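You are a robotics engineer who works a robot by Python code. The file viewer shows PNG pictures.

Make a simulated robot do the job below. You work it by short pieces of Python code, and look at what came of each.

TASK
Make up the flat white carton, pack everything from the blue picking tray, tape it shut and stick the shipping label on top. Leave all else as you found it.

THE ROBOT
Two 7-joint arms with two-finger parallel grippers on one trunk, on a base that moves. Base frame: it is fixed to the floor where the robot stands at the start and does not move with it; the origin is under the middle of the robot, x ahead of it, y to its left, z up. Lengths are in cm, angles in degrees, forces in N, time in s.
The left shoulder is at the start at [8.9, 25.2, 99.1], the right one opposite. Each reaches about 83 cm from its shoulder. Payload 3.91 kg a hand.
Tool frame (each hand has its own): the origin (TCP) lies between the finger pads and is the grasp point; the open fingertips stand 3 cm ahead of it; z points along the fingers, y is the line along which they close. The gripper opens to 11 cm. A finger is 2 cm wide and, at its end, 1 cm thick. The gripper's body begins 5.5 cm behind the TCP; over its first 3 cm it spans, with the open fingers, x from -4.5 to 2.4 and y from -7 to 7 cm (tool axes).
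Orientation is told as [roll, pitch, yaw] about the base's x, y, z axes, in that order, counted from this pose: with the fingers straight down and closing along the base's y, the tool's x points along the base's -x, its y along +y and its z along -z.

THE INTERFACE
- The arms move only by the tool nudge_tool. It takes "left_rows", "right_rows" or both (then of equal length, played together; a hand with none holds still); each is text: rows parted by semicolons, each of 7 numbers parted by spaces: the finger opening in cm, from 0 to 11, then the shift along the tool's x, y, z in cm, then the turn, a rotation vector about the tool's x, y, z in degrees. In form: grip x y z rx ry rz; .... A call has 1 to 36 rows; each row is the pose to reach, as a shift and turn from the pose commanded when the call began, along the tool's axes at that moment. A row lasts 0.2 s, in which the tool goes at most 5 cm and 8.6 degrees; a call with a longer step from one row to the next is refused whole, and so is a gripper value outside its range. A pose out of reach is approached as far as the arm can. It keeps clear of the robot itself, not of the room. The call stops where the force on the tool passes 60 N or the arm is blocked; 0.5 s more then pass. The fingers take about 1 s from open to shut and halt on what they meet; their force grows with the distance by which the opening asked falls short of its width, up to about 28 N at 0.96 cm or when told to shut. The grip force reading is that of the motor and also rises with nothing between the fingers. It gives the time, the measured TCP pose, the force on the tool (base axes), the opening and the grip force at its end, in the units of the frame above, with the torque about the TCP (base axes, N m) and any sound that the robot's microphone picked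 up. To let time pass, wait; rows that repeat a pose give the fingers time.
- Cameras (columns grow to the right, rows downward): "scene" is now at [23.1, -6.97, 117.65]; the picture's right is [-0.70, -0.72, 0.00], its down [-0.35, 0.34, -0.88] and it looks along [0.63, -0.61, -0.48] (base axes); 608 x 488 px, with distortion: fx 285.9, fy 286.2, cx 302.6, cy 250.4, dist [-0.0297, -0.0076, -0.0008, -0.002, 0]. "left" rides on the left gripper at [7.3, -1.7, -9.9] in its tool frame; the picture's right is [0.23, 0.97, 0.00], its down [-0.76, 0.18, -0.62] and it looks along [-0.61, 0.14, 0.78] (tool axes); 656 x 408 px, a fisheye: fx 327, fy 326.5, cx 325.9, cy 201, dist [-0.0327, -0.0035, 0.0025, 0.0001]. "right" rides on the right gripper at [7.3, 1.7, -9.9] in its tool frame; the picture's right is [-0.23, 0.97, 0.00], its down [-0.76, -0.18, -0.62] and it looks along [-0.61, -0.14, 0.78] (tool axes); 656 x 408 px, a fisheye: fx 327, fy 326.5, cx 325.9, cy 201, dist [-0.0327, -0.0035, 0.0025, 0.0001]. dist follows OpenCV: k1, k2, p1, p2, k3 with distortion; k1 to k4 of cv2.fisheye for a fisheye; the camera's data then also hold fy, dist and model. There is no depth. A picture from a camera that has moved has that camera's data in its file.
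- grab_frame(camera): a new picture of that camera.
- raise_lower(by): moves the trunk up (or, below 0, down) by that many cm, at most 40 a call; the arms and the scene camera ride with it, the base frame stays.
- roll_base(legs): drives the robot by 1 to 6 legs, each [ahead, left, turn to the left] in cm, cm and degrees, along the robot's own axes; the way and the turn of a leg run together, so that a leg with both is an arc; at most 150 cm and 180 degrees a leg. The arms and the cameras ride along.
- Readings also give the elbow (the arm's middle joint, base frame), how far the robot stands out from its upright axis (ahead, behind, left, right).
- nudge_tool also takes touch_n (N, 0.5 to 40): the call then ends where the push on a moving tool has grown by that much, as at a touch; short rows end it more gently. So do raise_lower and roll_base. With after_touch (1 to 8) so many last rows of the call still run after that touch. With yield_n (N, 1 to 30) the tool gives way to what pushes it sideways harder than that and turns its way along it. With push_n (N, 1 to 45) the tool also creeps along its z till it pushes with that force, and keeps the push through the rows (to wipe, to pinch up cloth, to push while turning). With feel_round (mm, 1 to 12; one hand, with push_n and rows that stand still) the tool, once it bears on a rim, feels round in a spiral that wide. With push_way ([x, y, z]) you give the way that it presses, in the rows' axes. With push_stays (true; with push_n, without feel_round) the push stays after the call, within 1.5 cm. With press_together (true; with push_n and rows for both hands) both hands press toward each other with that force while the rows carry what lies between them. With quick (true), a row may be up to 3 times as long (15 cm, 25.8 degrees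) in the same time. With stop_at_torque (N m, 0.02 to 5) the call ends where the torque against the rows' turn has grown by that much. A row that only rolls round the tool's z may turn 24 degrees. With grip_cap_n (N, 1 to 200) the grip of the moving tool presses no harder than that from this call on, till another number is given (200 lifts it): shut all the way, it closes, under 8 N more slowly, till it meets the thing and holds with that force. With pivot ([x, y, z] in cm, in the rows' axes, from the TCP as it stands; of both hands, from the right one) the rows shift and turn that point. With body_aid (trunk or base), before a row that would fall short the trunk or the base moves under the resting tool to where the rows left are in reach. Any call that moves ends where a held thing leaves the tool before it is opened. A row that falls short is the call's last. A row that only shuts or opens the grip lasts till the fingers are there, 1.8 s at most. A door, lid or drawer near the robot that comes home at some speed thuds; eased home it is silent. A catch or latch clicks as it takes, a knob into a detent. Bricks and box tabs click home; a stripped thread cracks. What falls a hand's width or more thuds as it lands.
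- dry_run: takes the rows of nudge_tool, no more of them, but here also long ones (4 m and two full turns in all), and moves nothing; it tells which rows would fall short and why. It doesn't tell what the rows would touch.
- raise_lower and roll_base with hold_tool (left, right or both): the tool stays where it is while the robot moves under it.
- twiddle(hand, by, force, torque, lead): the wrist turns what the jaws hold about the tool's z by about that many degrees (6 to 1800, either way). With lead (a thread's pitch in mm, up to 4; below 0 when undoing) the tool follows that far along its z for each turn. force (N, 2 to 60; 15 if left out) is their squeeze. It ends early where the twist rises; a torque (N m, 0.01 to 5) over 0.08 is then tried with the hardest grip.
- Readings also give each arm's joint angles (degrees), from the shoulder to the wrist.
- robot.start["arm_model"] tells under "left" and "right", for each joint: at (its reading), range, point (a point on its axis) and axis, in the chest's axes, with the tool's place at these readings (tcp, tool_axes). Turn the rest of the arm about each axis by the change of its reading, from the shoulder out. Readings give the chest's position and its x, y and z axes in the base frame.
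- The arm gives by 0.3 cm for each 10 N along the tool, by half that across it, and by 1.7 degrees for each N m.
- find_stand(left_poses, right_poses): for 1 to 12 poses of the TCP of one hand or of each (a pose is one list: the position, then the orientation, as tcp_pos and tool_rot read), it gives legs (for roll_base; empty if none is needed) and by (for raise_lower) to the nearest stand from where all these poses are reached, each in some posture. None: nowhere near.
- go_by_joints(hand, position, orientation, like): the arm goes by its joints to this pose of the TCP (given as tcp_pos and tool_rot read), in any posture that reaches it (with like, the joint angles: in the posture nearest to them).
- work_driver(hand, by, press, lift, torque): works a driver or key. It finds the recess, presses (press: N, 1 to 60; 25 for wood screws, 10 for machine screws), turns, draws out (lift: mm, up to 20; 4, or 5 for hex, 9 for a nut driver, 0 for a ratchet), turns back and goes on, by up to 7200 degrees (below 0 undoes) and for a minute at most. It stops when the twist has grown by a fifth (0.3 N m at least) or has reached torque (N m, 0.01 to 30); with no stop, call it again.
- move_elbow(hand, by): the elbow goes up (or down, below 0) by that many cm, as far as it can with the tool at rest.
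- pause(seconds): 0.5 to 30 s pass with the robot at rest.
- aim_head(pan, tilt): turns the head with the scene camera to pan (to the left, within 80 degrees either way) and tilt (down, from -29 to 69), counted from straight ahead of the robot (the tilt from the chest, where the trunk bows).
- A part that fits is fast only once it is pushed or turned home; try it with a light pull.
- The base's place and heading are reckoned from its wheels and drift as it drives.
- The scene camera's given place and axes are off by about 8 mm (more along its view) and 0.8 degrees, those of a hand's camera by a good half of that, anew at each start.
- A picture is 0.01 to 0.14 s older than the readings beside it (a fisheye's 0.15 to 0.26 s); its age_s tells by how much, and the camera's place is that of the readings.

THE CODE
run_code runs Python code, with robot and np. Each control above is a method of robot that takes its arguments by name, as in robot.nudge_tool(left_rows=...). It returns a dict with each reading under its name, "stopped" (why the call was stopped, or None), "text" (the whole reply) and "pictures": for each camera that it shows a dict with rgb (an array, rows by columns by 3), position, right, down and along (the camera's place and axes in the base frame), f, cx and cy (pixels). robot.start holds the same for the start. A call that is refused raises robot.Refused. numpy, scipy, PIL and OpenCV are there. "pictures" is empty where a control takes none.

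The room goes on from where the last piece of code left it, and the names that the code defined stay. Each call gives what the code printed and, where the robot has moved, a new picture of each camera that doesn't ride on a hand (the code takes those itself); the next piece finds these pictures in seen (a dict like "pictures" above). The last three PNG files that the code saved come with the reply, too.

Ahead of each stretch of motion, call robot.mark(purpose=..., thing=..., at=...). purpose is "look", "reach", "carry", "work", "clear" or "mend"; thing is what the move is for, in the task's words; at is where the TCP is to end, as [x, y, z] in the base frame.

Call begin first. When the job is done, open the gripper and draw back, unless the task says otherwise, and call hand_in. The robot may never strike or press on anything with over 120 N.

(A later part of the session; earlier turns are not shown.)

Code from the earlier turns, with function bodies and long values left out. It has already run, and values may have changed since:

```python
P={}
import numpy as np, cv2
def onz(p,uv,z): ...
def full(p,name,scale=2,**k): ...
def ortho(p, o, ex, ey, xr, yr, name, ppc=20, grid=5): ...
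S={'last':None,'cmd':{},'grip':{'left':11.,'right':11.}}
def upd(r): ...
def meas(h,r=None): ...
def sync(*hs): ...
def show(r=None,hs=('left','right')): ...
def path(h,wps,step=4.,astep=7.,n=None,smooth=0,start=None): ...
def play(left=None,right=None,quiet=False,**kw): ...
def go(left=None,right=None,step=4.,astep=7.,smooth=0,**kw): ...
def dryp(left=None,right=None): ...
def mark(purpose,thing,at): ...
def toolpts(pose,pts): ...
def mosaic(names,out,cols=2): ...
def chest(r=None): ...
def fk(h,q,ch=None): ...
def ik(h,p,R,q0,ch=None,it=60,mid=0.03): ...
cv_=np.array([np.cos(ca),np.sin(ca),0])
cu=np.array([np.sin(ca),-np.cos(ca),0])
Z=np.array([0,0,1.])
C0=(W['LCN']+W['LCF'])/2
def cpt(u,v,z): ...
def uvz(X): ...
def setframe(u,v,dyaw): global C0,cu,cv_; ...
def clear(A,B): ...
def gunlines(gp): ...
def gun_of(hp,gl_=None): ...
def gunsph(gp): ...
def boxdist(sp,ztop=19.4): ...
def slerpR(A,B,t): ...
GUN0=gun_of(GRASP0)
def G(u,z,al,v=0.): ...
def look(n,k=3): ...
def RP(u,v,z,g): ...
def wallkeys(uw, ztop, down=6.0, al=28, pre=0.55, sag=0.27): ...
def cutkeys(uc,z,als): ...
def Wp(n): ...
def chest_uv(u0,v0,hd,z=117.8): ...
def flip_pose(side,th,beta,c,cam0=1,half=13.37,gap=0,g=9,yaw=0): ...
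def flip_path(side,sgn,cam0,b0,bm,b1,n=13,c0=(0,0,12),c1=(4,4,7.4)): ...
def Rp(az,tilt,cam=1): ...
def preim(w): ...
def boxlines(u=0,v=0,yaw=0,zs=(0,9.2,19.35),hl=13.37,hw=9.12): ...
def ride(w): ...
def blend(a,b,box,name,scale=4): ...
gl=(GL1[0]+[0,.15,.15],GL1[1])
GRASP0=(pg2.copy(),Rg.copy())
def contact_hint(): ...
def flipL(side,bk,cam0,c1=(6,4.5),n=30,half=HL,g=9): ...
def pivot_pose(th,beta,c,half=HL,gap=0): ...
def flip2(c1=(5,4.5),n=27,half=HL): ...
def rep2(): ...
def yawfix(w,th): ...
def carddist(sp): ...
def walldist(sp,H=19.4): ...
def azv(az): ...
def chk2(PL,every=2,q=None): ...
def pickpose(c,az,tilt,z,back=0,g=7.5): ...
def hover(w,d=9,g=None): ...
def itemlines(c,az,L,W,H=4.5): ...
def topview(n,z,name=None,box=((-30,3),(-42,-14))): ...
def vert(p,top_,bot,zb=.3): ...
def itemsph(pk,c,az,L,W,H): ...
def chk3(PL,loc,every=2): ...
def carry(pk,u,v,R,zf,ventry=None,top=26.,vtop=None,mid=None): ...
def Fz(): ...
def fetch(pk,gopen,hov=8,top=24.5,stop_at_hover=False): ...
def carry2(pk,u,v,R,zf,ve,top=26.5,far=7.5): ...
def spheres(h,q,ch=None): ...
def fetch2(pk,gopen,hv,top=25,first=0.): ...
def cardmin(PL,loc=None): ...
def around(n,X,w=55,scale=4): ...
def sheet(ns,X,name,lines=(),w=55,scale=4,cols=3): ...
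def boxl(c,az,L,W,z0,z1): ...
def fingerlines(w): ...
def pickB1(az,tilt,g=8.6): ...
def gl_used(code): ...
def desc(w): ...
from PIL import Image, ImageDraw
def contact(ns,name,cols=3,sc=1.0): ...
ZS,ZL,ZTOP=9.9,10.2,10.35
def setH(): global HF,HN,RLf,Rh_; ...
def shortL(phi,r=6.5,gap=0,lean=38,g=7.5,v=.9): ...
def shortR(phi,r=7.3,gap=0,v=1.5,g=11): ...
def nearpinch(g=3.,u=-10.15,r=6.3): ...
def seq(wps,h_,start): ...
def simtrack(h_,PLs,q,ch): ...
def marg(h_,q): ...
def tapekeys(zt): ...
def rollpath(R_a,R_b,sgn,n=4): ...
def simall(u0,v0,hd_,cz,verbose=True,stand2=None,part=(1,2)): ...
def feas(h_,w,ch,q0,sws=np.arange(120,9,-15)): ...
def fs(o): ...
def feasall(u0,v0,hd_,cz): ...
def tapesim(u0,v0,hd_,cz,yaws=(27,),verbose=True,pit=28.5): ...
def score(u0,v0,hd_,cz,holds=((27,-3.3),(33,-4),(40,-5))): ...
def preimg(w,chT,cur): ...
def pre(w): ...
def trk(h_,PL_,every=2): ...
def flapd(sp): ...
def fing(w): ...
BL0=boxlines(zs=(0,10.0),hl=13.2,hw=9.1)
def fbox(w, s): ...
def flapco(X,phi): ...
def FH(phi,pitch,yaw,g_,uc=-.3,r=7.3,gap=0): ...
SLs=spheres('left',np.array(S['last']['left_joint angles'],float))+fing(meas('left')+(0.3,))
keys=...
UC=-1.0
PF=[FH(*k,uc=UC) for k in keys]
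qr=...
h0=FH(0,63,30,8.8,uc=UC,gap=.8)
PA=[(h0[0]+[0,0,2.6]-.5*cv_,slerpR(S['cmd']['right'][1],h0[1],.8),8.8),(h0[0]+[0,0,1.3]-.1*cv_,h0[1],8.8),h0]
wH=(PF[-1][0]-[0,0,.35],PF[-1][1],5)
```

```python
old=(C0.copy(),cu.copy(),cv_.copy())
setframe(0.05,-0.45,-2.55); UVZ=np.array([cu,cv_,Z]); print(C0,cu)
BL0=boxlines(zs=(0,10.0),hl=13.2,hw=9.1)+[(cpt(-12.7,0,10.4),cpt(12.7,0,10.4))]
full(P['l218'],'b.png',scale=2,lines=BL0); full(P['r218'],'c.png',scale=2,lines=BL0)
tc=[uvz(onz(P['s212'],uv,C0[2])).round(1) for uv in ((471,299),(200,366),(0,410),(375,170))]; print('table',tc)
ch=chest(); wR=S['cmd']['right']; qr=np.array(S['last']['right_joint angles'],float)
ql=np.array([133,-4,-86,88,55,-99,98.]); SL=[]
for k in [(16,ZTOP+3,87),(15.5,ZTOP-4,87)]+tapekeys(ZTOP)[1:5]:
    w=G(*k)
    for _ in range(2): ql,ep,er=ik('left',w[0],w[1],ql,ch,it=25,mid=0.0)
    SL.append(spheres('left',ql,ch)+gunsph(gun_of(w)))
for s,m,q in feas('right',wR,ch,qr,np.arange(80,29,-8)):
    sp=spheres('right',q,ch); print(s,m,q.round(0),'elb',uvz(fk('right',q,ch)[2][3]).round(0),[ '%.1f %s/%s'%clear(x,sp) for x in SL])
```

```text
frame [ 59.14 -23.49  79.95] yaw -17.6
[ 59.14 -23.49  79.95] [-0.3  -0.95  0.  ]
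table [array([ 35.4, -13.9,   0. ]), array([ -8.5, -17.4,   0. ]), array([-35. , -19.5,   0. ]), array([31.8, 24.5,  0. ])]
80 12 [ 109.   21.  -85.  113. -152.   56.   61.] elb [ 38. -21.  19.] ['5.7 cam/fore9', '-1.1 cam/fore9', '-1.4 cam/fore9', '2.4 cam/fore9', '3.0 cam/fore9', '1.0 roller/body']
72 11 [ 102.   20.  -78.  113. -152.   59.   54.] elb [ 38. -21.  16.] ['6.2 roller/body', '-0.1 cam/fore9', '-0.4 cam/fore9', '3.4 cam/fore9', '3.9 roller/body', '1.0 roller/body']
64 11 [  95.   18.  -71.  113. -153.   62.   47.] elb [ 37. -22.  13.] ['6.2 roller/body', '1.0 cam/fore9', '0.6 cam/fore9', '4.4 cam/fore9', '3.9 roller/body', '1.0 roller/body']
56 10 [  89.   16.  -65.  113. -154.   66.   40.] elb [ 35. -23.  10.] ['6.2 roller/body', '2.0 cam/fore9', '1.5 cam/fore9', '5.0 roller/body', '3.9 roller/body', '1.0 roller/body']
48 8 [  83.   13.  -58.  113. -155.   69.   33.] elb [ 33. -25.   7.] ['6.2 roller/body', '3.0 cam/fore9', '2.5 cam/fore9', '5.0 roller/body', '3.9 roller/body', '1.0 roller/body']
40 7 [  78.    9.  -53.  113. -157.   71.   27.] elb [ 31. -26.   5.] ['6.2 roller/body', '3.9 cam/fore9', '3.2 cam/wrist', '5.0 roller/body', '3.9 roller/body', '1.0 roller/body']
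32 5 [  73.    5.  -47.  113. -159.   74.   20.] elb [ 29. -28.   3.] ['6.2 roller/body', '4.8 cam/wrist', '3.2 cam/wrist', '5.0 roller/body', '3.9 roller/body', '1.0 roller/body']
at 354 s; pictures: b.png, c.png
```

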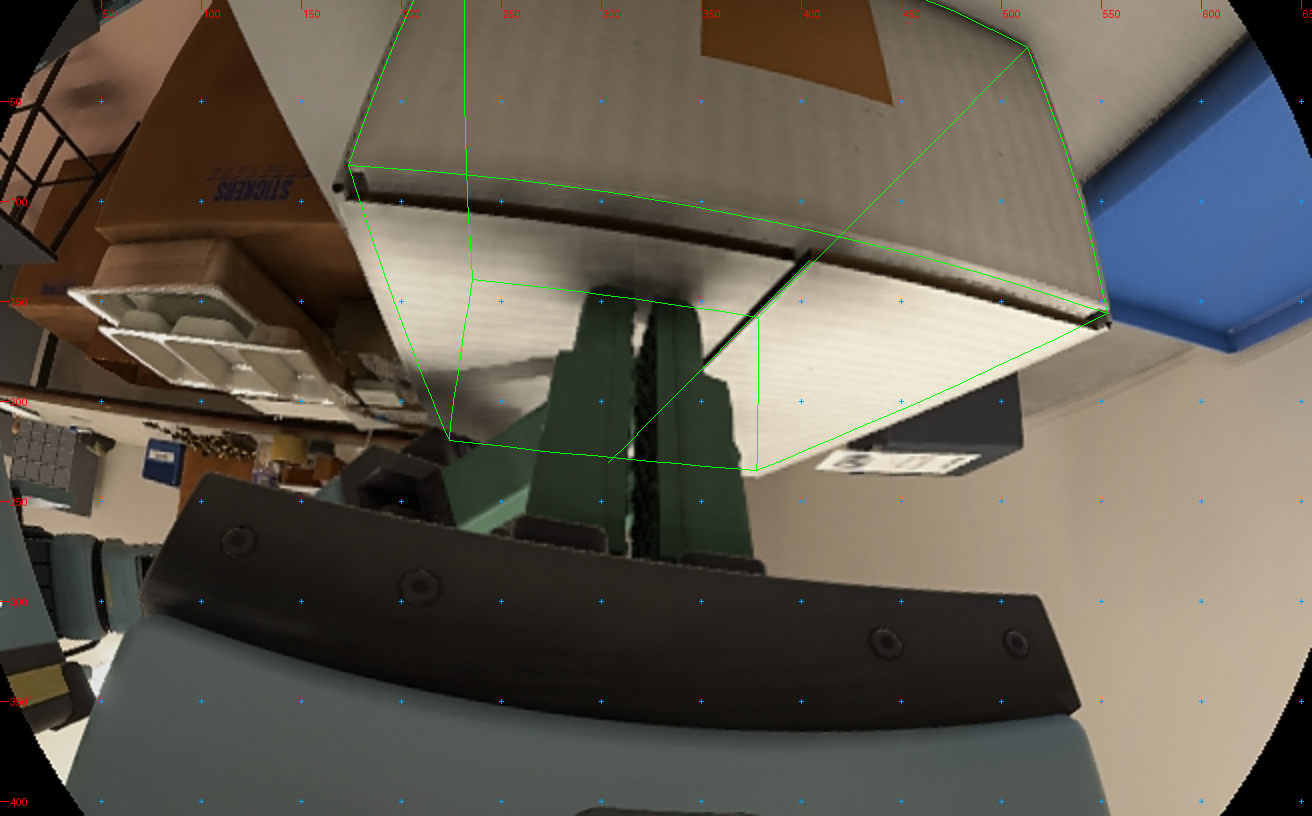

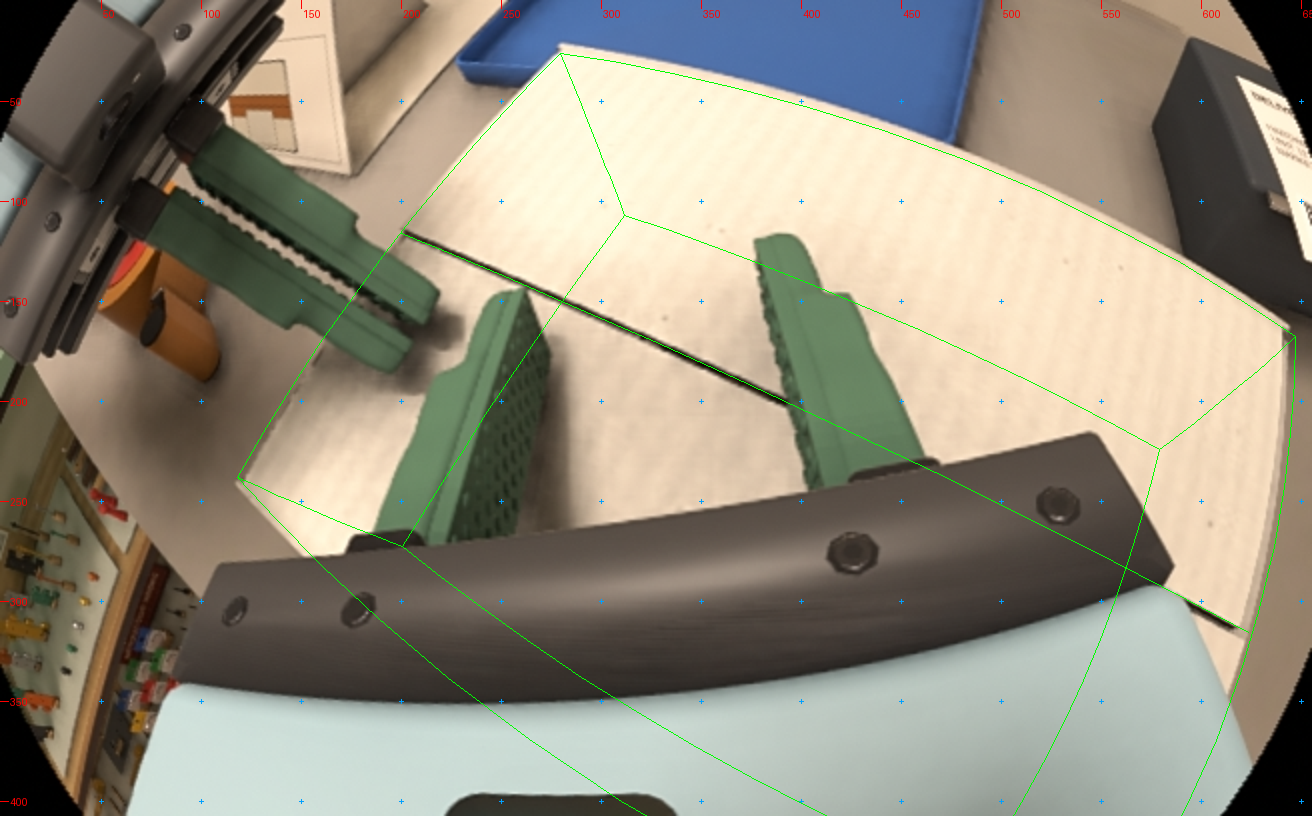

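```python
wRcmd=S['cmd']['right']
mark('work','long flaps of the carton (held shut)',meas('right')[0])
r=robot.move_elbow(hand='right',by=-14); upd(r); sync('left','right'); show()
print(desc(meas('right')),uvz(S['last']['right_elbow']).round(1))
look(219); full(P['r219'],'c.png',scale=2,lines=BL0); full(P['s219'],'a.png',scale=2,lines=BL0+gunlines(GUN0))
```

```text
t 355.2 stopped: None
  left [59.47, -12.24, 93.38] [5.7, -36.4, -108.6] F [2.0, -2.2, 12.2] T [-0.19, 0.04, 0.0] w 0.32 g 0.1 
     q [91.7, 49.2, -46.9, 114.1, 90.6, -79.7, -25.5] elb [53.6, 26.04, 96.17]
  right [58.34, -20.87, 92.71] [0.0, 62.5, -159.7] F [0.2, 0.9, 7.1] T [0.1, -0.14, 0.02] w 4.98 g 0.1 
     q [80.8, 11.3, -55.4, 114.1, -156.1, 69.7, 30.2] elb [25.39, -46.91, 85.79]
  > stops so far: 1
tcp [-2.3 -1.6 12.8]  x [-0.28  0.36  0.89] y [ 0.79  0.61 -0.  ] z [-0.54  0.7  -0.46] g  [ 32.5 -25.1   5.8]
at 355 s; pictures: scene, c.png, a.png
```

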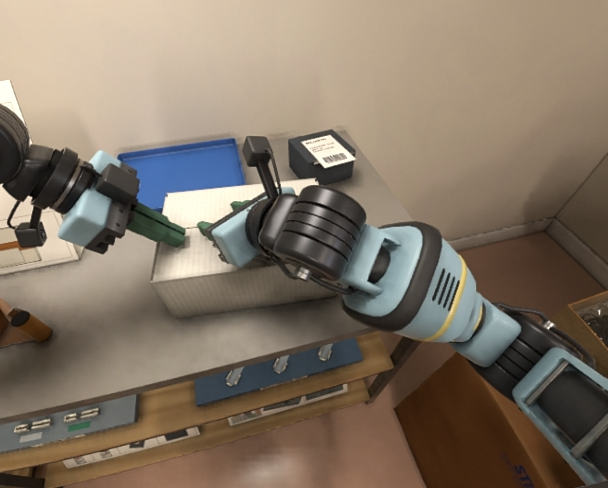

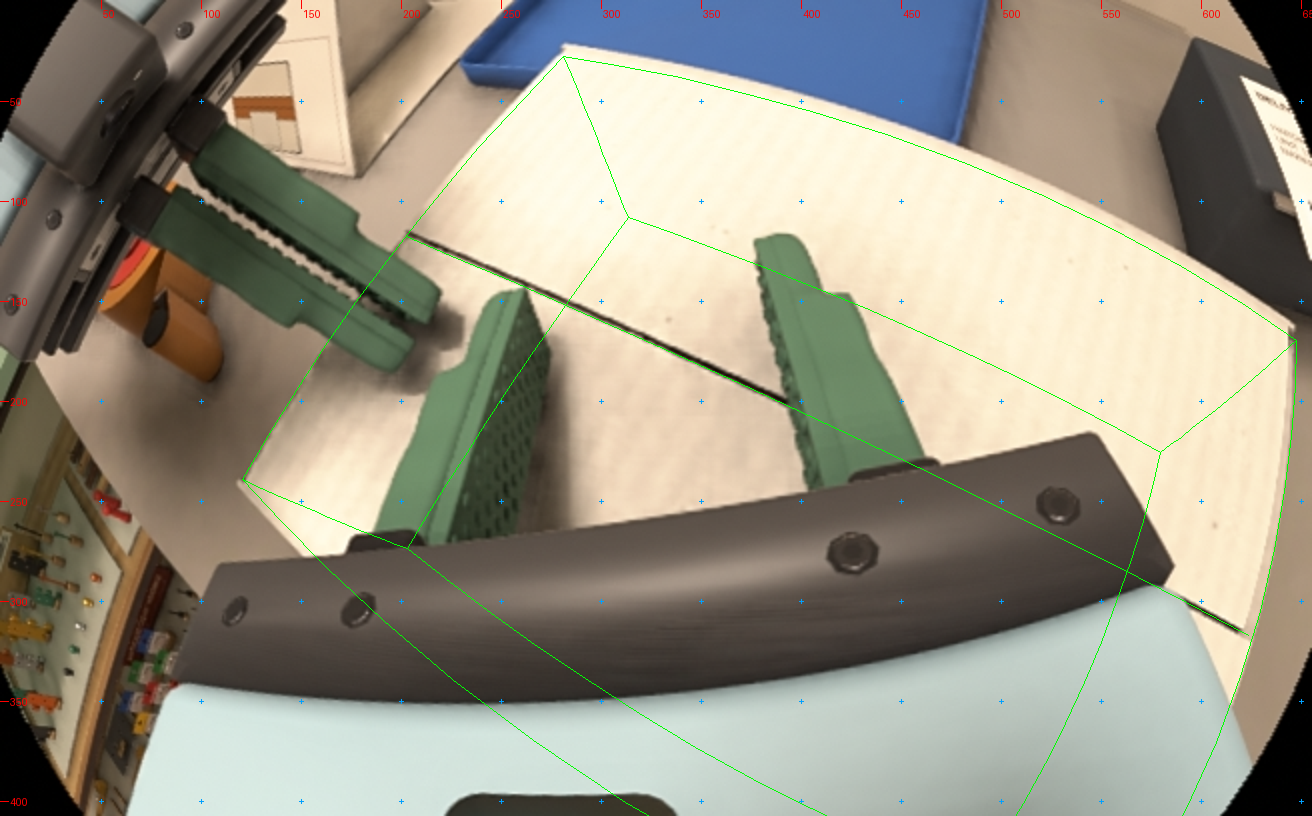

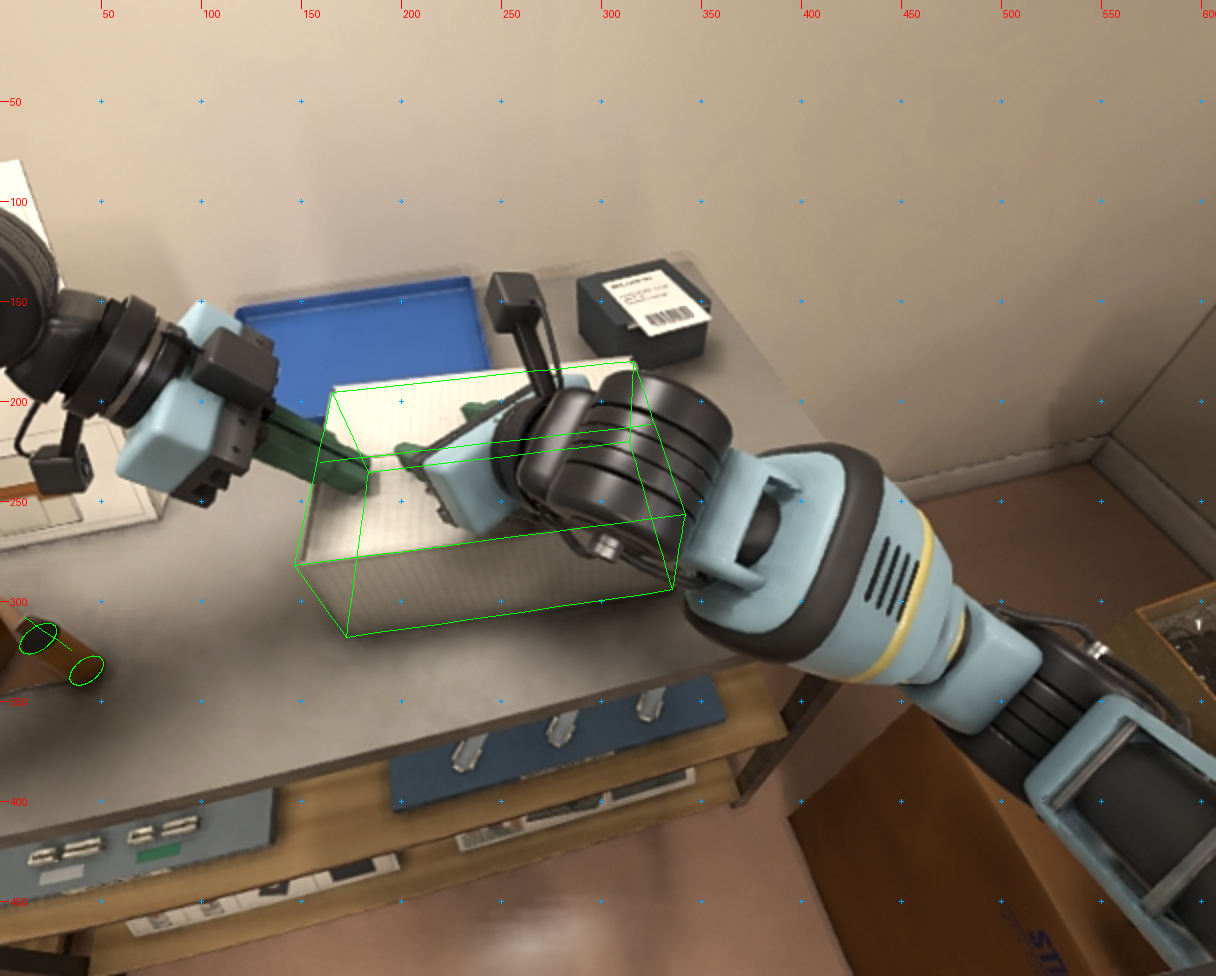

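```python
pL,RL_=S['cmd']['left']
g0=(GRASP0[0],GRASP0[1],5.2); hv_=hover(g0,7)
Rs,ro=rollpath(RL_,g0[1],-1,n=8); print(ro)
p1=pL+[0,0,1.6]-.8*cu
pts_=[p1+(hv_[0]-p1)*t+[0,0,9*np.sin(np.pi*t)**.8] for t in np.linspace(0,1,9)[1:]]
pts_[-1]=hv_[0]
PG=[(p1,RL_,.3)]+path('left',[(a,b,min(5.2,1+i)) for i,(a,b) in enumerate(zip(pts_,Rs))],step=4.4,astep=8.2,smooth=1,start=(p1,RL_))
GS=gunsph(GUN0)
def lowest(sp): return min((round(uvz(p)[2]-r,1),n) for n,p,r in sp)
def simL(PL_,q=None,every=2,gun=False,SR=None):
    q=np.array(S['last']['left_joint angles'],float) if q is None else q
    SR=spheres('right',np.array(S['last']['right_joint angles'],float)) if SR is None else SR
    for i,w in enumerate(PL_):
        q,ep,er=ik('left',w[0],w[1],q,it=16,mid=0.); sp=spheres('left',q)+fing(w); gs=gunsph(gun_of(w)) if gun else []
        if i%every==0 or i==len(PL_)-1: print(i,uvz(gun_of(w)[0] if gun else w[0]).round(1),q.round(0).astype(int).tolist(),'%.1f'%ep,'elb',uvz(fk('left',q)[2][3]).round(0),'low %.1f %s'%lowest(sp+gs),'box %.1f %s'%boxdist(sp+gs,10.4),'card %.0f'%carddist(sp+gs)[0],'R %.1f %s/%s'%clear(sp+gs,SR),'' if gun else 'gun %.1f %s/%s'%clear(sp,GS))
    return q
qG=simL(PG+[hover(g0,3),g0])
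dryp(left=PG+[hover(g0,3),g0])
```

```text
-194.7285800296357
0 [-11.6  -3.1  15. ] [93, 50, -46, 114, 92, -81, -25] 0.0 elb [-46. -20.  17.] low 10.3 elbow box 1.8 fing card 18 R 7.6 fing/body gun 7.2 elbow/roll
2 [-15.4  -3.9  17.3] [93, 56, -42, 116, 98, -82, -12] 0.0 elb [-49. -23.  19.] low 11.8 elbow box 4.2 fing card 17 R 9.8 fing/body gun 10.0 elbow/roll
4 [-19.2  -4.8  19.1] [93, 62, -39, 116, 104, -83, 1] 0.0 elb [-51. -25.  20.] low 13.4 elbow box 7.4 fing card 17 R 12.8 fing/body gun 12.5 elbow/handle
6 [-23.   -5.7  20.3] [92, 69, -37, 116, 109, -82, 12] 0.0 elb [-53. -28.  22.] low 15.0 elbow box 10.6 fing card 17 R 16.1 fing/body gun 14.8 fing/roller
8 [-26.8  -6.5  20.9] [90, 77, -36, 116, 115, -81, 22] 0.0 elb [-55. -32.  24.] low 16.8 elbow box 13.7 fing card 18 R 19.6 fing/body gun 12.9 fing/roller
10 [-30.6  -7.4  21.2] [87, 85, -36, 114, 120, -79, 31] 0.0 elb [-57. -35.  26.] low 17.3 fing box 16.7 fing card 19 R 23.0 fing/body gun 11.5 fing/roller
12 [-34.4  -8.2  20.9] [85, 92, -37, 112, 126, -77, 38] 0.0 elb [-58. -39.  28.] low 16.9 fing box 19.7 fing card 20 R 26.4 fing/body gun 11.1 fing/roller
14 [-38.2  -9.1  20.2] [83, 99, -41, 109, 131, -75, 44] 0.0 elb [-58. -41.  30.] low 15.9 fing box 22.8 fing card 20 R 30.0 fing/body gun 9.8 fing/roll
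16 [-42.1 -10.   18.9] [80, 104, -45, 106, 136, -74, 50] 0.0 elb [-58. -44.  32.] low 14.6 fing box 26.1 fing card 19 R 33.9 fing/body gun 8.4 fing/roll
18 [-45.9 -10.8  17.3] [78, 108, -49, 102, 140, -74, 56] 0.0 elb [-57. -45.  33.] low 13.2 fing box 29.7 fing card 18 R 38.1 fing/body gun 7.1 fing/roll
20 [-49.7 -11.7  15.1] [75, 110, -54, 96, 144, -74, 63] 0.0 elb [-57. -45.  34.] low 11.3 fing box 33.6 fing card 17 R 39.1 upper/body gun 6.3 fing/roll
22 [-53.5 -12.5  12.3] [72, 110, -58, 90, 148, -74, 69] 0.0 elb [-57. -45.  34.] low 9.0 fing box 37.8 fing card 16 R 39.1 upper/body gun 4.8 fing/handle
24 [-57.3 -13.4   9. ] [69, 108, -62, 82, 151, -75, 76] 0.0 elb [-57. -44.  33.] low 6.3 fing box 38.0 upper card 15 R 38.9 upper/body gun 2.4 fing/handle
26 [-52.9 -12.    3.7] [68, 104, -65, 89, 150, -64, 77] 0.0 elb [-58. -43.  32.] low 1.0 fing box 36.5 fing card 12 R 38.6 upper/body gun 0.3 fing/handle
27 of 27 rows: every row is in reach
at 355 s; pictures: scene
```

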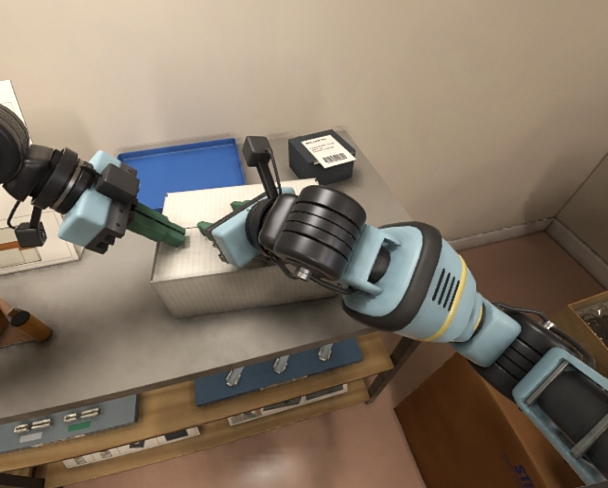

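```python
pR,RR_=S['cmd']['right']
wHold=(pR-[0,0,.65],RR_,5)
mark('reach','tape gun',g0[0])
play(left=[(pL,RL_,.3)]+PG,right=[wHold]*(len(PG)+1))
look(220)
print([uvz(x).round(2) for x in toolpts(meas('right'),[[-1,3,3],[-1,-3,3]])])
full(P['l220'],'b.png',scale=2,lines=gunlines(GUN0)+fingerlines((g0[0],g0[1],4.4))); full(P['r220'],'c.png',scale=2,lines=BL0)
```

```text
!! off right [-0.19  0.04  0.55] 1.1170620870353647
t 361.4 stopped: None
  left [63.73, 35.13, 89.07] [0.6, 40.4, 90.3] F [-0.8, -0.6, 0.5] T [0.01, -0.01, -0.03] w 5.23 g 0.1 
     q [70.2, 107.2, -62.2, 81.9, 149.4, -75.4, 77.1] elb [34.9, 44.7, 113.3]
  right [58.15, -20.83, 92.61] [-0.1, 63.6, -159.6] F [-0.7, 0.2, 18.9] T [0.16, -0.39, 0.01] w 4.98 g 0.1 
     q [79.9, 11.5, -55.5, 114.4, -157.3, 68.4, 30.3] elb [24.98, -47.03, 85.39]
  > left joints allow a turn about the tool's z of: [260.0, -100.0]
  > right joints allow a turn about the tool's z of: [160.0, -280.0]
  > stops so far: 1
[array([-1.26,  1.86, 10.43]), array([-5.98, -1.84, 10.43])]
at 361 s; pictures: scene, b.png, c.png
```

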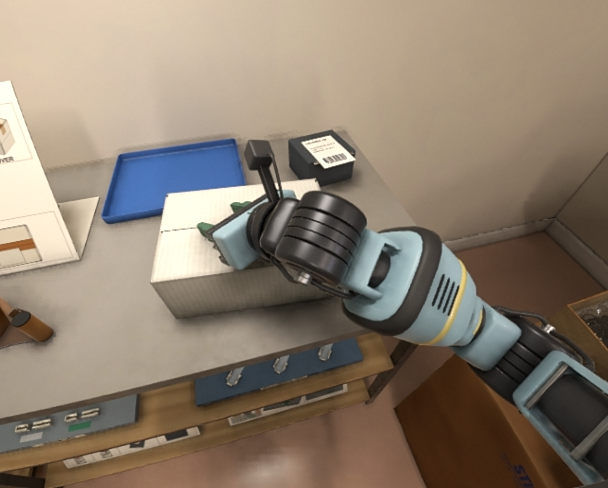

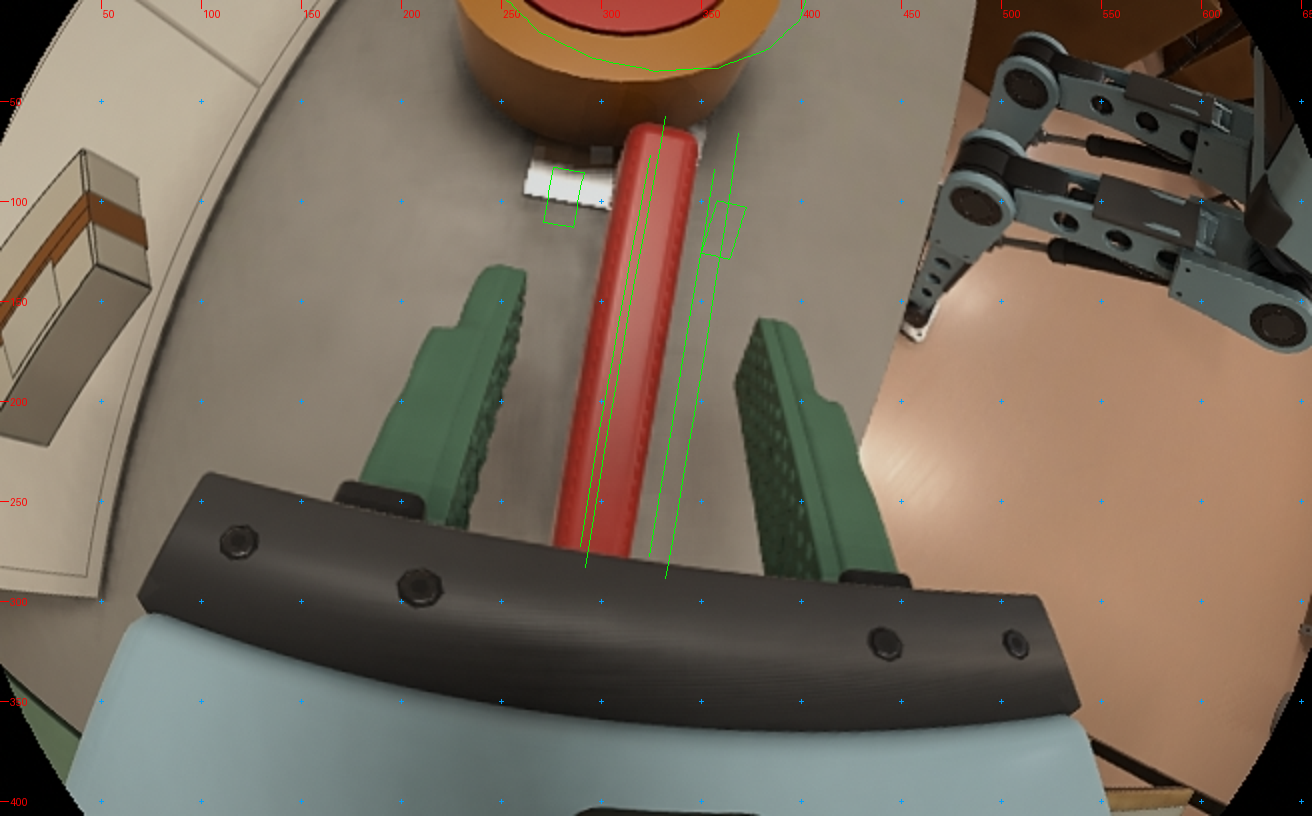

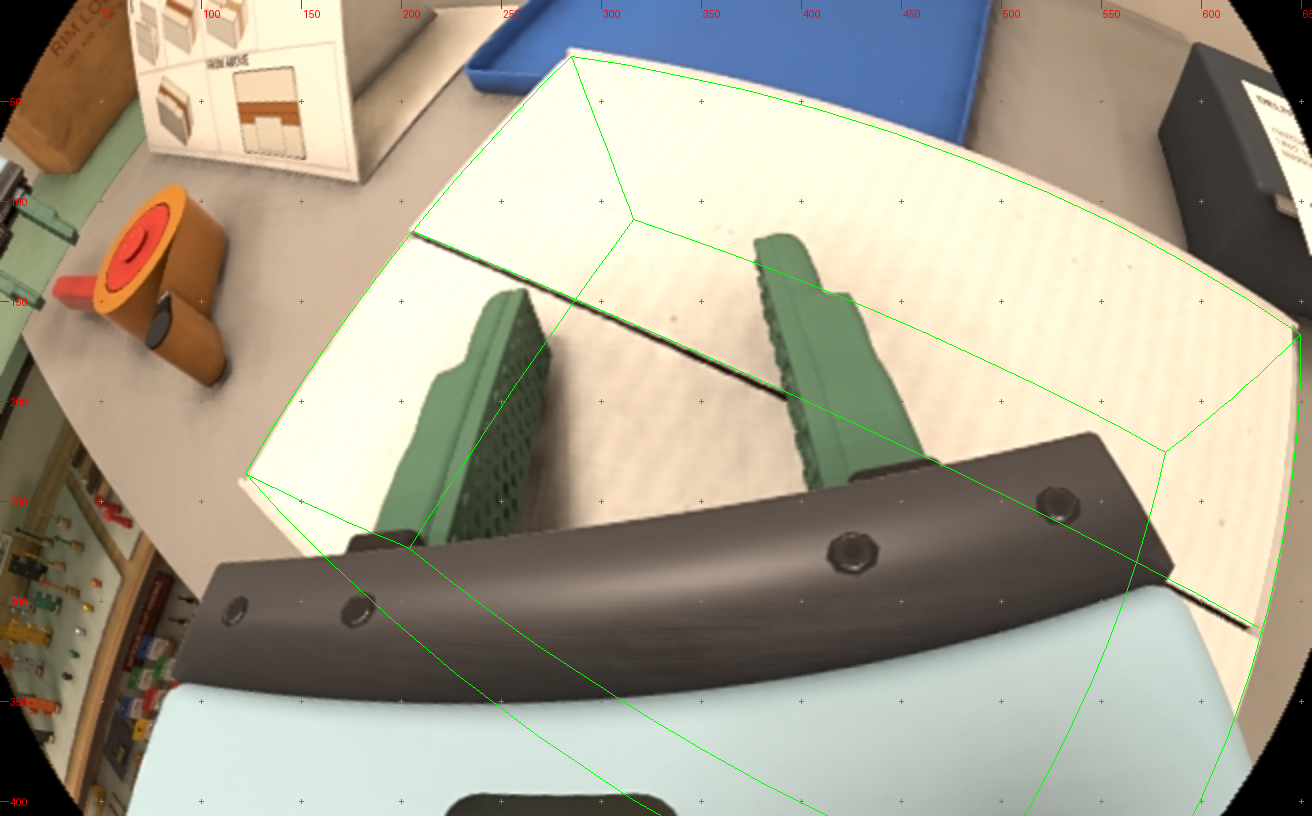

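```python
X_,Y_=np.array([1.,0,0]),np.array([0,1.,0])
for n_,nm in (('l78','a.png'),('l220','b.png')):
    ortho(P[n_],np.array([0,0,84.3]),-X_,-Y_*-1,(-70,-56),(20,40),nm,ppc=45,grid=2)
mosaic(['a.png','b.png'],'c.png',2)
```

```text
at 361 s; pictures: c.png
```

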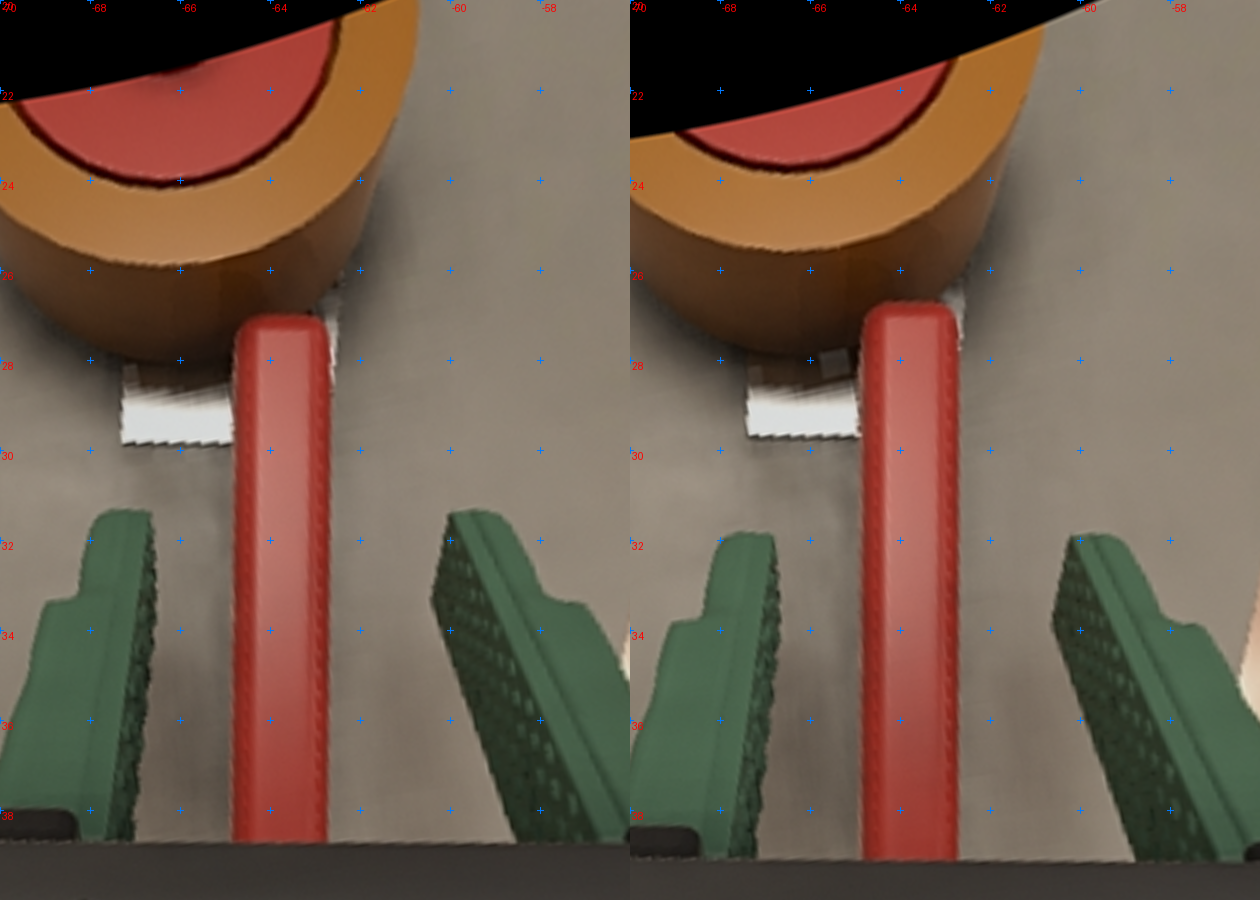

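```python
g1=(GRASP0[0]+[.02,-.25,0],GRASP0[1],4.4); GR1=g1
mark('reach','tape gun',g1[0])
go(left=[hover(g1,3,4.6),g1],step=2.4)
play(left=[(g1[0],g1[1],0)],grip_cap_n=200)
look(221)
def side(a,b,name,box=(150,0,500,300),scale=2):
    ims=[Image.fromarray(np.clip(P[n]['rgb'],0,255).astype('uint8')).crop(box).resize(((box[2]-box[0])*scale,(box[3]-box[1])*scale),Image.BICUBIC) for n in (a,b)]
    W_=Image.new('RGB',(ims[0].width*3,ims[0].height)); W_.paste(ims[0],(0,0)); W_.paste(ims[1],(ims[0].width,0)); W_.paste(Image.blend(*ims,.5),(2*ims[0].width,0)); W_.save(name)
side('l79','l221','a.png'); print(meas('left')[0],g1[0]); show(hs=('right',))
```

```text
t 362.9 stopped: None
  left [63.82, 30.55, 83.77] [0.4, 40.4, 90.2] F [0.7, -0.5, 0.0] T [-0.02, 0.03, -0.01] w 4.41 g 0.0 
     q [68.5, 103.5, -65.0, 88.5, 148.2, -64.3, 78.3] elb [36.52, 44.41, 111.42]
  > left joints allow a turn about the tool's z of: [260.0, -100.0]
  > stops so far: 1
t 363.8 stopped: None
  left [63.78, 30.56, 83.75] [0.2, 40.3, 90.0] F [0.1, -1.0, -0.4] T [0.03, 0.02, -0.04] w 2.15 g 27.8 
     q [68.5, 103.6, -65.1, 88.6, 148.3, -64.3, 78.1] elb [36.52, 44.41, 111.42]
  > left_mean force: [-0.11, -0.36, 0.05]
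  > right_mean force: [0.17, 0.07, 18.29]
  > left joints allow a turn about the tool's z of: [260.0, -100.0]
  > stops so far: 1
[63.78 30.56 83.75] [63.72 30.3  83.68]
t 363.8 stopped: None
  right [58.15, -20.83, 92.61] [-0.1, 63.4, -159.7] F [-1.4, 0.0, 18.1] T [0.22, -0.39, 0.01] w 4.98 g 0.0 
     q [79.9, 11.5, -55.5, 114.4, -157.3, 68.4, 30.3] elb [24.98, -47.03, 85.39]
  > left_mean force: [-0.11, -0.36, 0.05]
  > right_mean force: [0.17, 0.07, 18.29]
  > left joints allow a turn about the tool's z of: [260.0, -100.0]
  > stops so far: 1
at 364 s; pictures: scene
```

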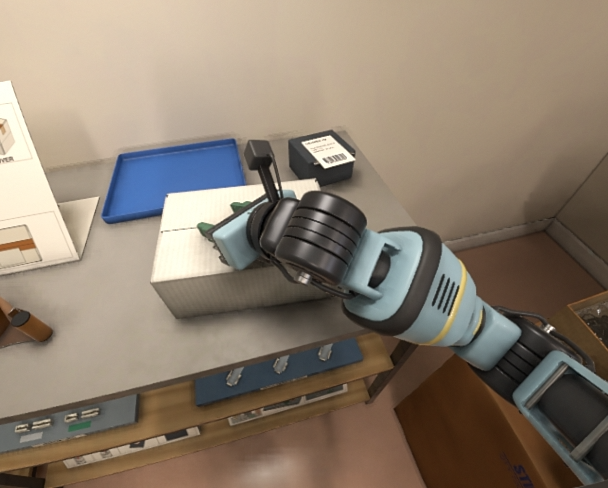

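```python
side('l79','l221','cmp.png',box=(180,0,460,290),scale=2)
import os; print(os.getcwd())
```

```text
/workdir/runs/start0
at 364 s; pictures: cmp.png
```

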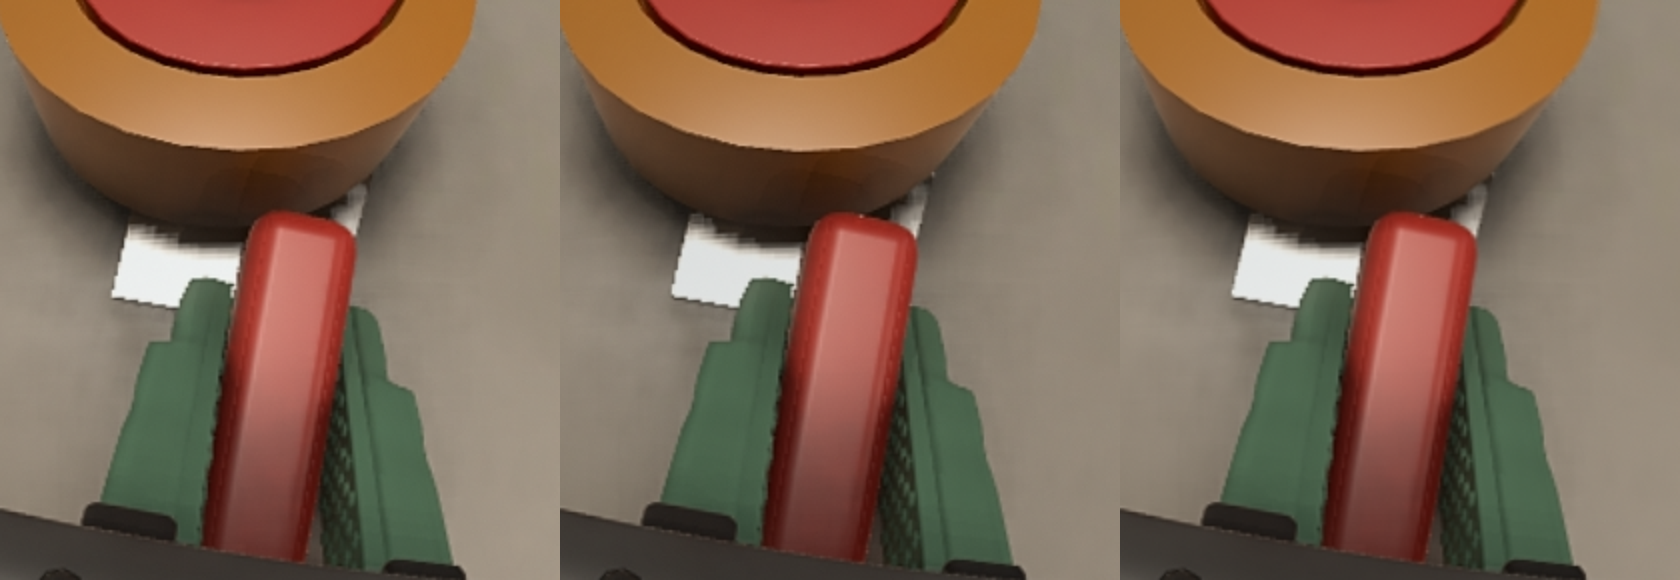

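```python
ZTOP=10.42; ZW=10.05
pL,RL_=S['cmd']['left']; GRcmd=(pL.copy(),RL_.copy())
wA=G(-26,ZTOP+6,35,-3)
wl=[(pL+[0,0,6],RL_,0),(.5*(pL+[0,0,12])+.5*wA[0],slerpR(RL_,wA[1],.45),0),wA,G(-13,ZTOP+13,55,2),G(2,ZTOP+15,76,4),G(13,ZTOP+10,88,2.5),G(16.6,ZTOP+2,88,.5),G(15.9,ZW-4.2,87,0)]
PC=[(pL+[0,0,1.5],RL_,0)]+path('left',wl,step=4.0,astep=7,smooth=2,start=(pL+[0,0,1.5],RL_))
qW=simL(PC,gun=True,every=1)
dryp(left=PC)
```

```text
0 [-32.3  -8.8   4.5] [69, 105, -64, 89, 149, -65, 79] 0.0 elb [-58. -43.  32.] low 1.4 roll box 17.5 roller card 7 R 28.4 roller/body 
1 [-32.   -8.6   7.9] [70, 107, -60, 91, 148, -68, 83] 0.0 elb [-57. -44.  33.] low 4.8 roll box 17.2 roller card 8 R 27.2 roller/body 
2 [-31.3  -9.   10. ] [72, 109, -58, 94, 147, -67, 82] 0.0 elb [-57. -45.  34.] low 7.1 roller box 16.5 roller card 10 R 26.1 roller/body 
3 [-30.5  -9.3  11.4] [74, 111, -57, 97, 146, -65, 79] 0.0 elb [-57. -46.  35.] low 8.5 roller box 15.7 roller card 11 R 25.0 roller/body 
4 [-29.7  -9.4  12.6] [76, 113, -55, 100, 144, -63, 77] 0.0 elb [-57. -47.  35.] low 9.8 roller box 15.1 roller card 12 R 24.0 roller/body 
5 [-28.9  -9.4  13.7] [77, 114, -53, 102, 143, -61, 75] 0.0 elb [-57. -47.  36.] low 10.9 roller box 14.5 roller card 13 R 23.2 roller/body 
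6 [-28.3  -9.3  14.7] [79, 114, -51, 105, 141, -59, 73] 0.0 elb [-57. -48.  36.] low 12.0 roller box 14.0 roller card 14 R 22.4 roller/body 
7 [-27.7  -9.1  15.6] [81, 115, -49, 106, 140, -57, 71] 0.0 elb [-57. -48.  36.] low 13.0 roller box 13.7 roller card 15 R 21.9 roller/body 
8 [-27.2  -8.9  16.1] [83, 115, -48, 108, 138, -55, 68] 0.0 elb [-57. -48.  36.] low 13.6 roller box 13.4 roller card 16 R 21.4 roller/body 
9 [-26.9  -8.5  16.2] [85, 114, -48, 110, 137, -52, 65] 0.0 elb [-57. -49.  35.] low 13.8 roller box 13.2 roller card 16 R 21.1 roller/body 
10 [-26.7  -8.   16.1] [87, 114, -48, 111, 135, -50, 61] 0.0 elb [-57. -49.  35.] low 13.9 roller box 13.0 roller card 17 R 20.8 roller/body 
11 [-26.5  -7.4  16. ] [89, 113, -49, 113, 134, -47, 56] 0.0 elb [-57. -49.  34.] low 13.9 roller box 12.8 roller card 17 R 20.7 roller/body 
12 [-26.3  -6.7  16. ] [91, 113, -49, 114, 133, -45, 52] 0.0 elb [-57. -49.  34.] low 14.0 roller box 12.7 roller card 17 R 20.6 roller/body 
13 [-26.2  -5.8  16. ] [93, 112, -50, 115, 132, -42, 47] 0.0 elb [-57. -49.  33.] low 14.2 roller box 12.6 roller card 16 R 20.6 roller/body 
14 [-26.1  -4.9  16.1] [95, 111, -51, 115, 131, -40, 42] 0.0 elb [-57. -48.  33.] low 14.5 roller box 12.5 roller card 16 R 20.7 roller/body 
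15 [-25.6  -3.7  16.4] [97, 109, -51, 116, 130, -38, 38] 0.0 elb [-57. -48.  32.] low 14.9 roller box 12.2 roller card 15 R 20.5 roller/body 
16 [-24.5  -2.6  17.1] [96, 107, -47, 117, 126, -37, 39] 0.0 elb [-58. -46.  32.] low 15.7 roller box 11.5 roller card 15 R 19.7 roller/body 
17 [-22.7  -1.8  17.9] [89, 102, -34, 119, 114, -42, 52] 0.0 elb [-58. -44.  32.] low 16.5 roller box 10.6 roller card 16 R 18.2 roller/body 
18 [-20.4  -0.9  19.1] [84, 89, -18, 119, 98, -57, 64] 0.0 elb [-57. -38.  28.] low 17.7 roller box 9.8 roller card 17 R 16.5 roller/body 
19 [-18.1  -0.   20.3] [95, 71, -17, 118, 85, -78, 69] 0.0 elb [-54. -29.  24.] low 17.0 elbow box 9.6 roller card 18 R 15.0 roller/body 
20 [-15.9   0.8  21.6] [107, 61, -24, 116, 79, -87, 72] 0.0 elb [-51. -24.  25.] low 18.0 elbow box 10.0 roller card 19 R 13.8 roller/body 
21 [-13.5   1.6  22.6] [115, 54, -30, 114, 74, -93, 73] 0.0 elb [-48. -20.  27.] low 19.8 elbow box 10.8 roller card 21 R 12.9 roller/body 
22 [-11.    2.2  23.3] [121, 47, -36, 111, 70, -97, 74] 0.0 elb [-45. -18.  29.] low 21.1 upper box 11.5 roller card 23 R 11.3 roll/cam 
23 [-8.4  2.6 23.7] [126, 40, -40, 108, 67, -101, 75] 0.0 elb [-41. -16.  31.] low 21.6 upper box 11.9 roller card 25 R 9.2 roller/cam 
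24 [-5.8  2.9 24. ] [130, 34, -45, 105, 64, -103, 76] 0.0 elb [-38. -14.  33.] low 22.1 upper box 12.2 roller card 26 R 7.2 roller/cam 
25 [-3.2  3.3 24.4] [134, 27, -49, 100, 61, -105, 75] 0.0 elb [-34. -14.  35.] low 22.6 upper box 12.6 roller card 26 R 5.6 roller/cam 
26 [-0.6  3.6 24.8] [137, 21, -53, 94, 59, -106, 74] 0.0 elb [-31. -13.  36.] low 23.0 upper box 13.0 roller card 27 R 4.5 roller/cam 
27 [ 1.9  3.7 24.7] [140, 15, -56, 88, 57, -106, 73] 0.0 elb [-27. -13.  38.] low 23.3 roller box 12.9 roller card 28 R 3.9 roller/cam 
28 [ 4.7  3.6 24. ] [141, 9, -59, 83, 56, -106, 73] 0.0 elb [-23. -13.  39.] low 22.6 roller box 12.2 roller card 30 R 3.9 roller/cam 
29 [ 7.4  3.3 22.9] [142, 3, -62, 78, 54, -106, 73] 0.0 elb [-20. -14.  39.] low 21.5 roller box 11.1 roller card 31 R 4.8 roller/cam 
30 [10.   2.9 21.5] [143, -3, -65, 73, 53, -105, 73] 0.0 elb [-17. -15.  39.] low 20.1 roller box 9.7 roller card 33 R 4.9 roller/body 
31 [12.   2.3 19.7] [143, -8, -67, 68, 52, -105, 73] 0.0 elb [-14. -16.  39.] low 18.3 roller box 7.9 roller card 35 R 4.9 roller/body 
32 [14.2  1.7 16.9] [141, -11, -69, 68, 50, -104, 75] 0.0 elb [-12. -16.  38.] low 15.5 roller box 5.2 roller card 35 R 5.6 roller/body 
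33 [15.5  1.  13.5] [137, -12, -72, 71, 49, -104, 79] 0.0 elb [-12. -15.  36.] low 12.1 roller box 2.3 roller card 35 R 6.3 roller/body 
34 [15.9  0.4  9.7] [134, -11, -74, 76, 47, -103, 83] 0.0 elb [-12. -15.  34.] low 8.3 roller box 1.1 roller card 33 R 7.0 cam/fore9 
35 [15.9 -0.   5.8] [130, -9, -76, 81, 45, -103, 88] 0.0 elb [-13. -14.  31.] low 4.4 roller box 1.1 roller card 31 R 3.4 cam/fore9 
36 of 36 rows: every row is in reach
at 364 s; pictures: scene
```

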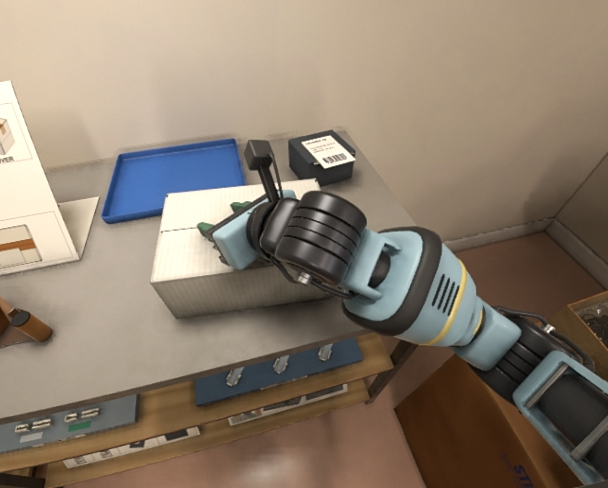

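```python
def GP(pos,R): return (np.array(pos)-R@(gl[1].T@(-gl[0])),R,0)   # hand pose from roller position and hand orientation
R55=G(0,0,58)[1]
r0=gun_of((pL,RL_))[0]
wl=[GP(r0+[0,0,6],slerpR(RL_,R55,.04)),GP(cpt(-28,-6.5,15),slerpR(RL_,R55,.35)),GP(cpt(-21,-2.5,20),slerpR(RL_,R55,.72)),G(-12,ZTOP+13,58,2),G(2,ZTOP+14,75,4.5),G(12.5,ZTOP+8.5,85,3),G(16.5,ZTOP+1.5,86,.7),G(15.9,ZW-4.2,87,0)]
PC=[(pL+[0,0,1.5],RL_,0)]+path('left',wl,step=4.0,astep=7.2,smooth=2,start=(pL+[0,0,1.5],RL_))
qW=simL(PC,gun=True,every=2)
dryp(left=PC)
```

```text
0 [-32.3  -8.8   4.5] [69, 105, -64, 89, 149, -65, 79] 0.0 elb [-58. -43.  32.] low 1.4 roll box 17.5 roller card 7 R 28.4 roller/body 
2 [-31.2  -8.5   9.7] [71, 108, -54, 93, 143, -68, 83] 0.0 elb [-57. -44.  34.] low 6.8 roller box 16.3 roller card 9 R 26.0 roller/body 
4 [-29.5  -7.9  12.5] [73, 107, -44, 96, 135, -69, 83] 0.0 elb [-57. -44.  34.] low 9.7 roller box 14.8 roller card 10 R 23.8 roller/body 
6 [-27.8  -6.9  14.7] [72, 102, -30, 99, 124, -72, 85] 0.0 elb [-57. -42.  32.] low 12.0 roller box 13.7 roller card 11 R 22.0 roller/body 
8 [-25.4  -5.9  16.4] [71, 92, -13, 103, 110, -80, 88] 0.0 elb [-57. -39.  29.] low 13.9 roller box 12.0 roller card 13 R 19.7 roller/body 
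10 [-23.1  -4.5  18.1] [89, 73, -12, 106, 93, -96, 88] 0.0 elb [-55. -31.  23.] low 15.8 roller box 10.7 roller card 15 R 17.7 roller/body 
12 [-20.6  -2.7  19.8] [102, 64, -18, 108, 85, -100, 84] 0.0 elb [-52. -26.  24.] low 17.1 elbow box 10.2 roller card 17 R 16.0 roller/body 
14 [-16.9  -0.8  21.2] [111, 56, -24, 110, 78, -101, 79] 0.0 elb [-49. -21.  25.] low 18.6 elbow box 9.7 roller card 19 R 13.7 roller/body 
16 [-12.6   1.6  22.7] [118, 47, -30, 112, 70, -100, 74] 0.0 elb [-45. -18.  27.] low 20.5 elbow box 10.9 roller card 22 R 12.3 roller/body 
18 [-7.5  2.8 23.5] [126, 36, -40, 107, 63, -104, 74] 0.0 elb [-39. -15.  31.] low 21.6 upper box 11.7 roller card 25 R 8.5 roller/cam 
20 [-2.   3.8 23.9] [133, 24, -48, 98, 58, -107, 74] 0.0 elb [-32. -13.  34.] low 22.4 upper box 12.1 roller card 26 R 5.3 roller/cam 
22 [ 3.4  4.1 23.2] [137, 12, -55, 88, 54, -107, 73] 0.0 elb [-25. -13.  37.] low 21.8 roller box 11.4 roller card 28 R 4.3 roller/cam 
24 [ 8.9  3.5 20.6] [138, 1, -61, 79, 50, -106, 74] 0.0 elb [-19. -13.  37.] low 19.2 roller box 8.8 roller card 30 R 4.4 roller/body 
26 [13.5  2.2 16.3] [137, -7, -66, 74, 48, -105, 77] 0.0 elb [-14. -14.  36.] low 14.9 roller box 4.5 roller card 33 R 5.4 roller/body 
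28 [15.8  0.6  9.6] [131, -10, -71, 77, 44, -104, 83] 0.0 elb [-12. -14.  33.] low 8.2 roller box 1.0 roller card 32 R 6.7 cam/wrist 
29 [15.9 -0.   5.8] [128, -10, -74, 81, 42, -104, 86] 0.0 elb [-12. -14.  31.] low 4.4 roller box 1.1 roller card 31 R 3.4 cam/fore9 
30 of 30 rows: every row is in reach
at 364 s; pictures: scene
```

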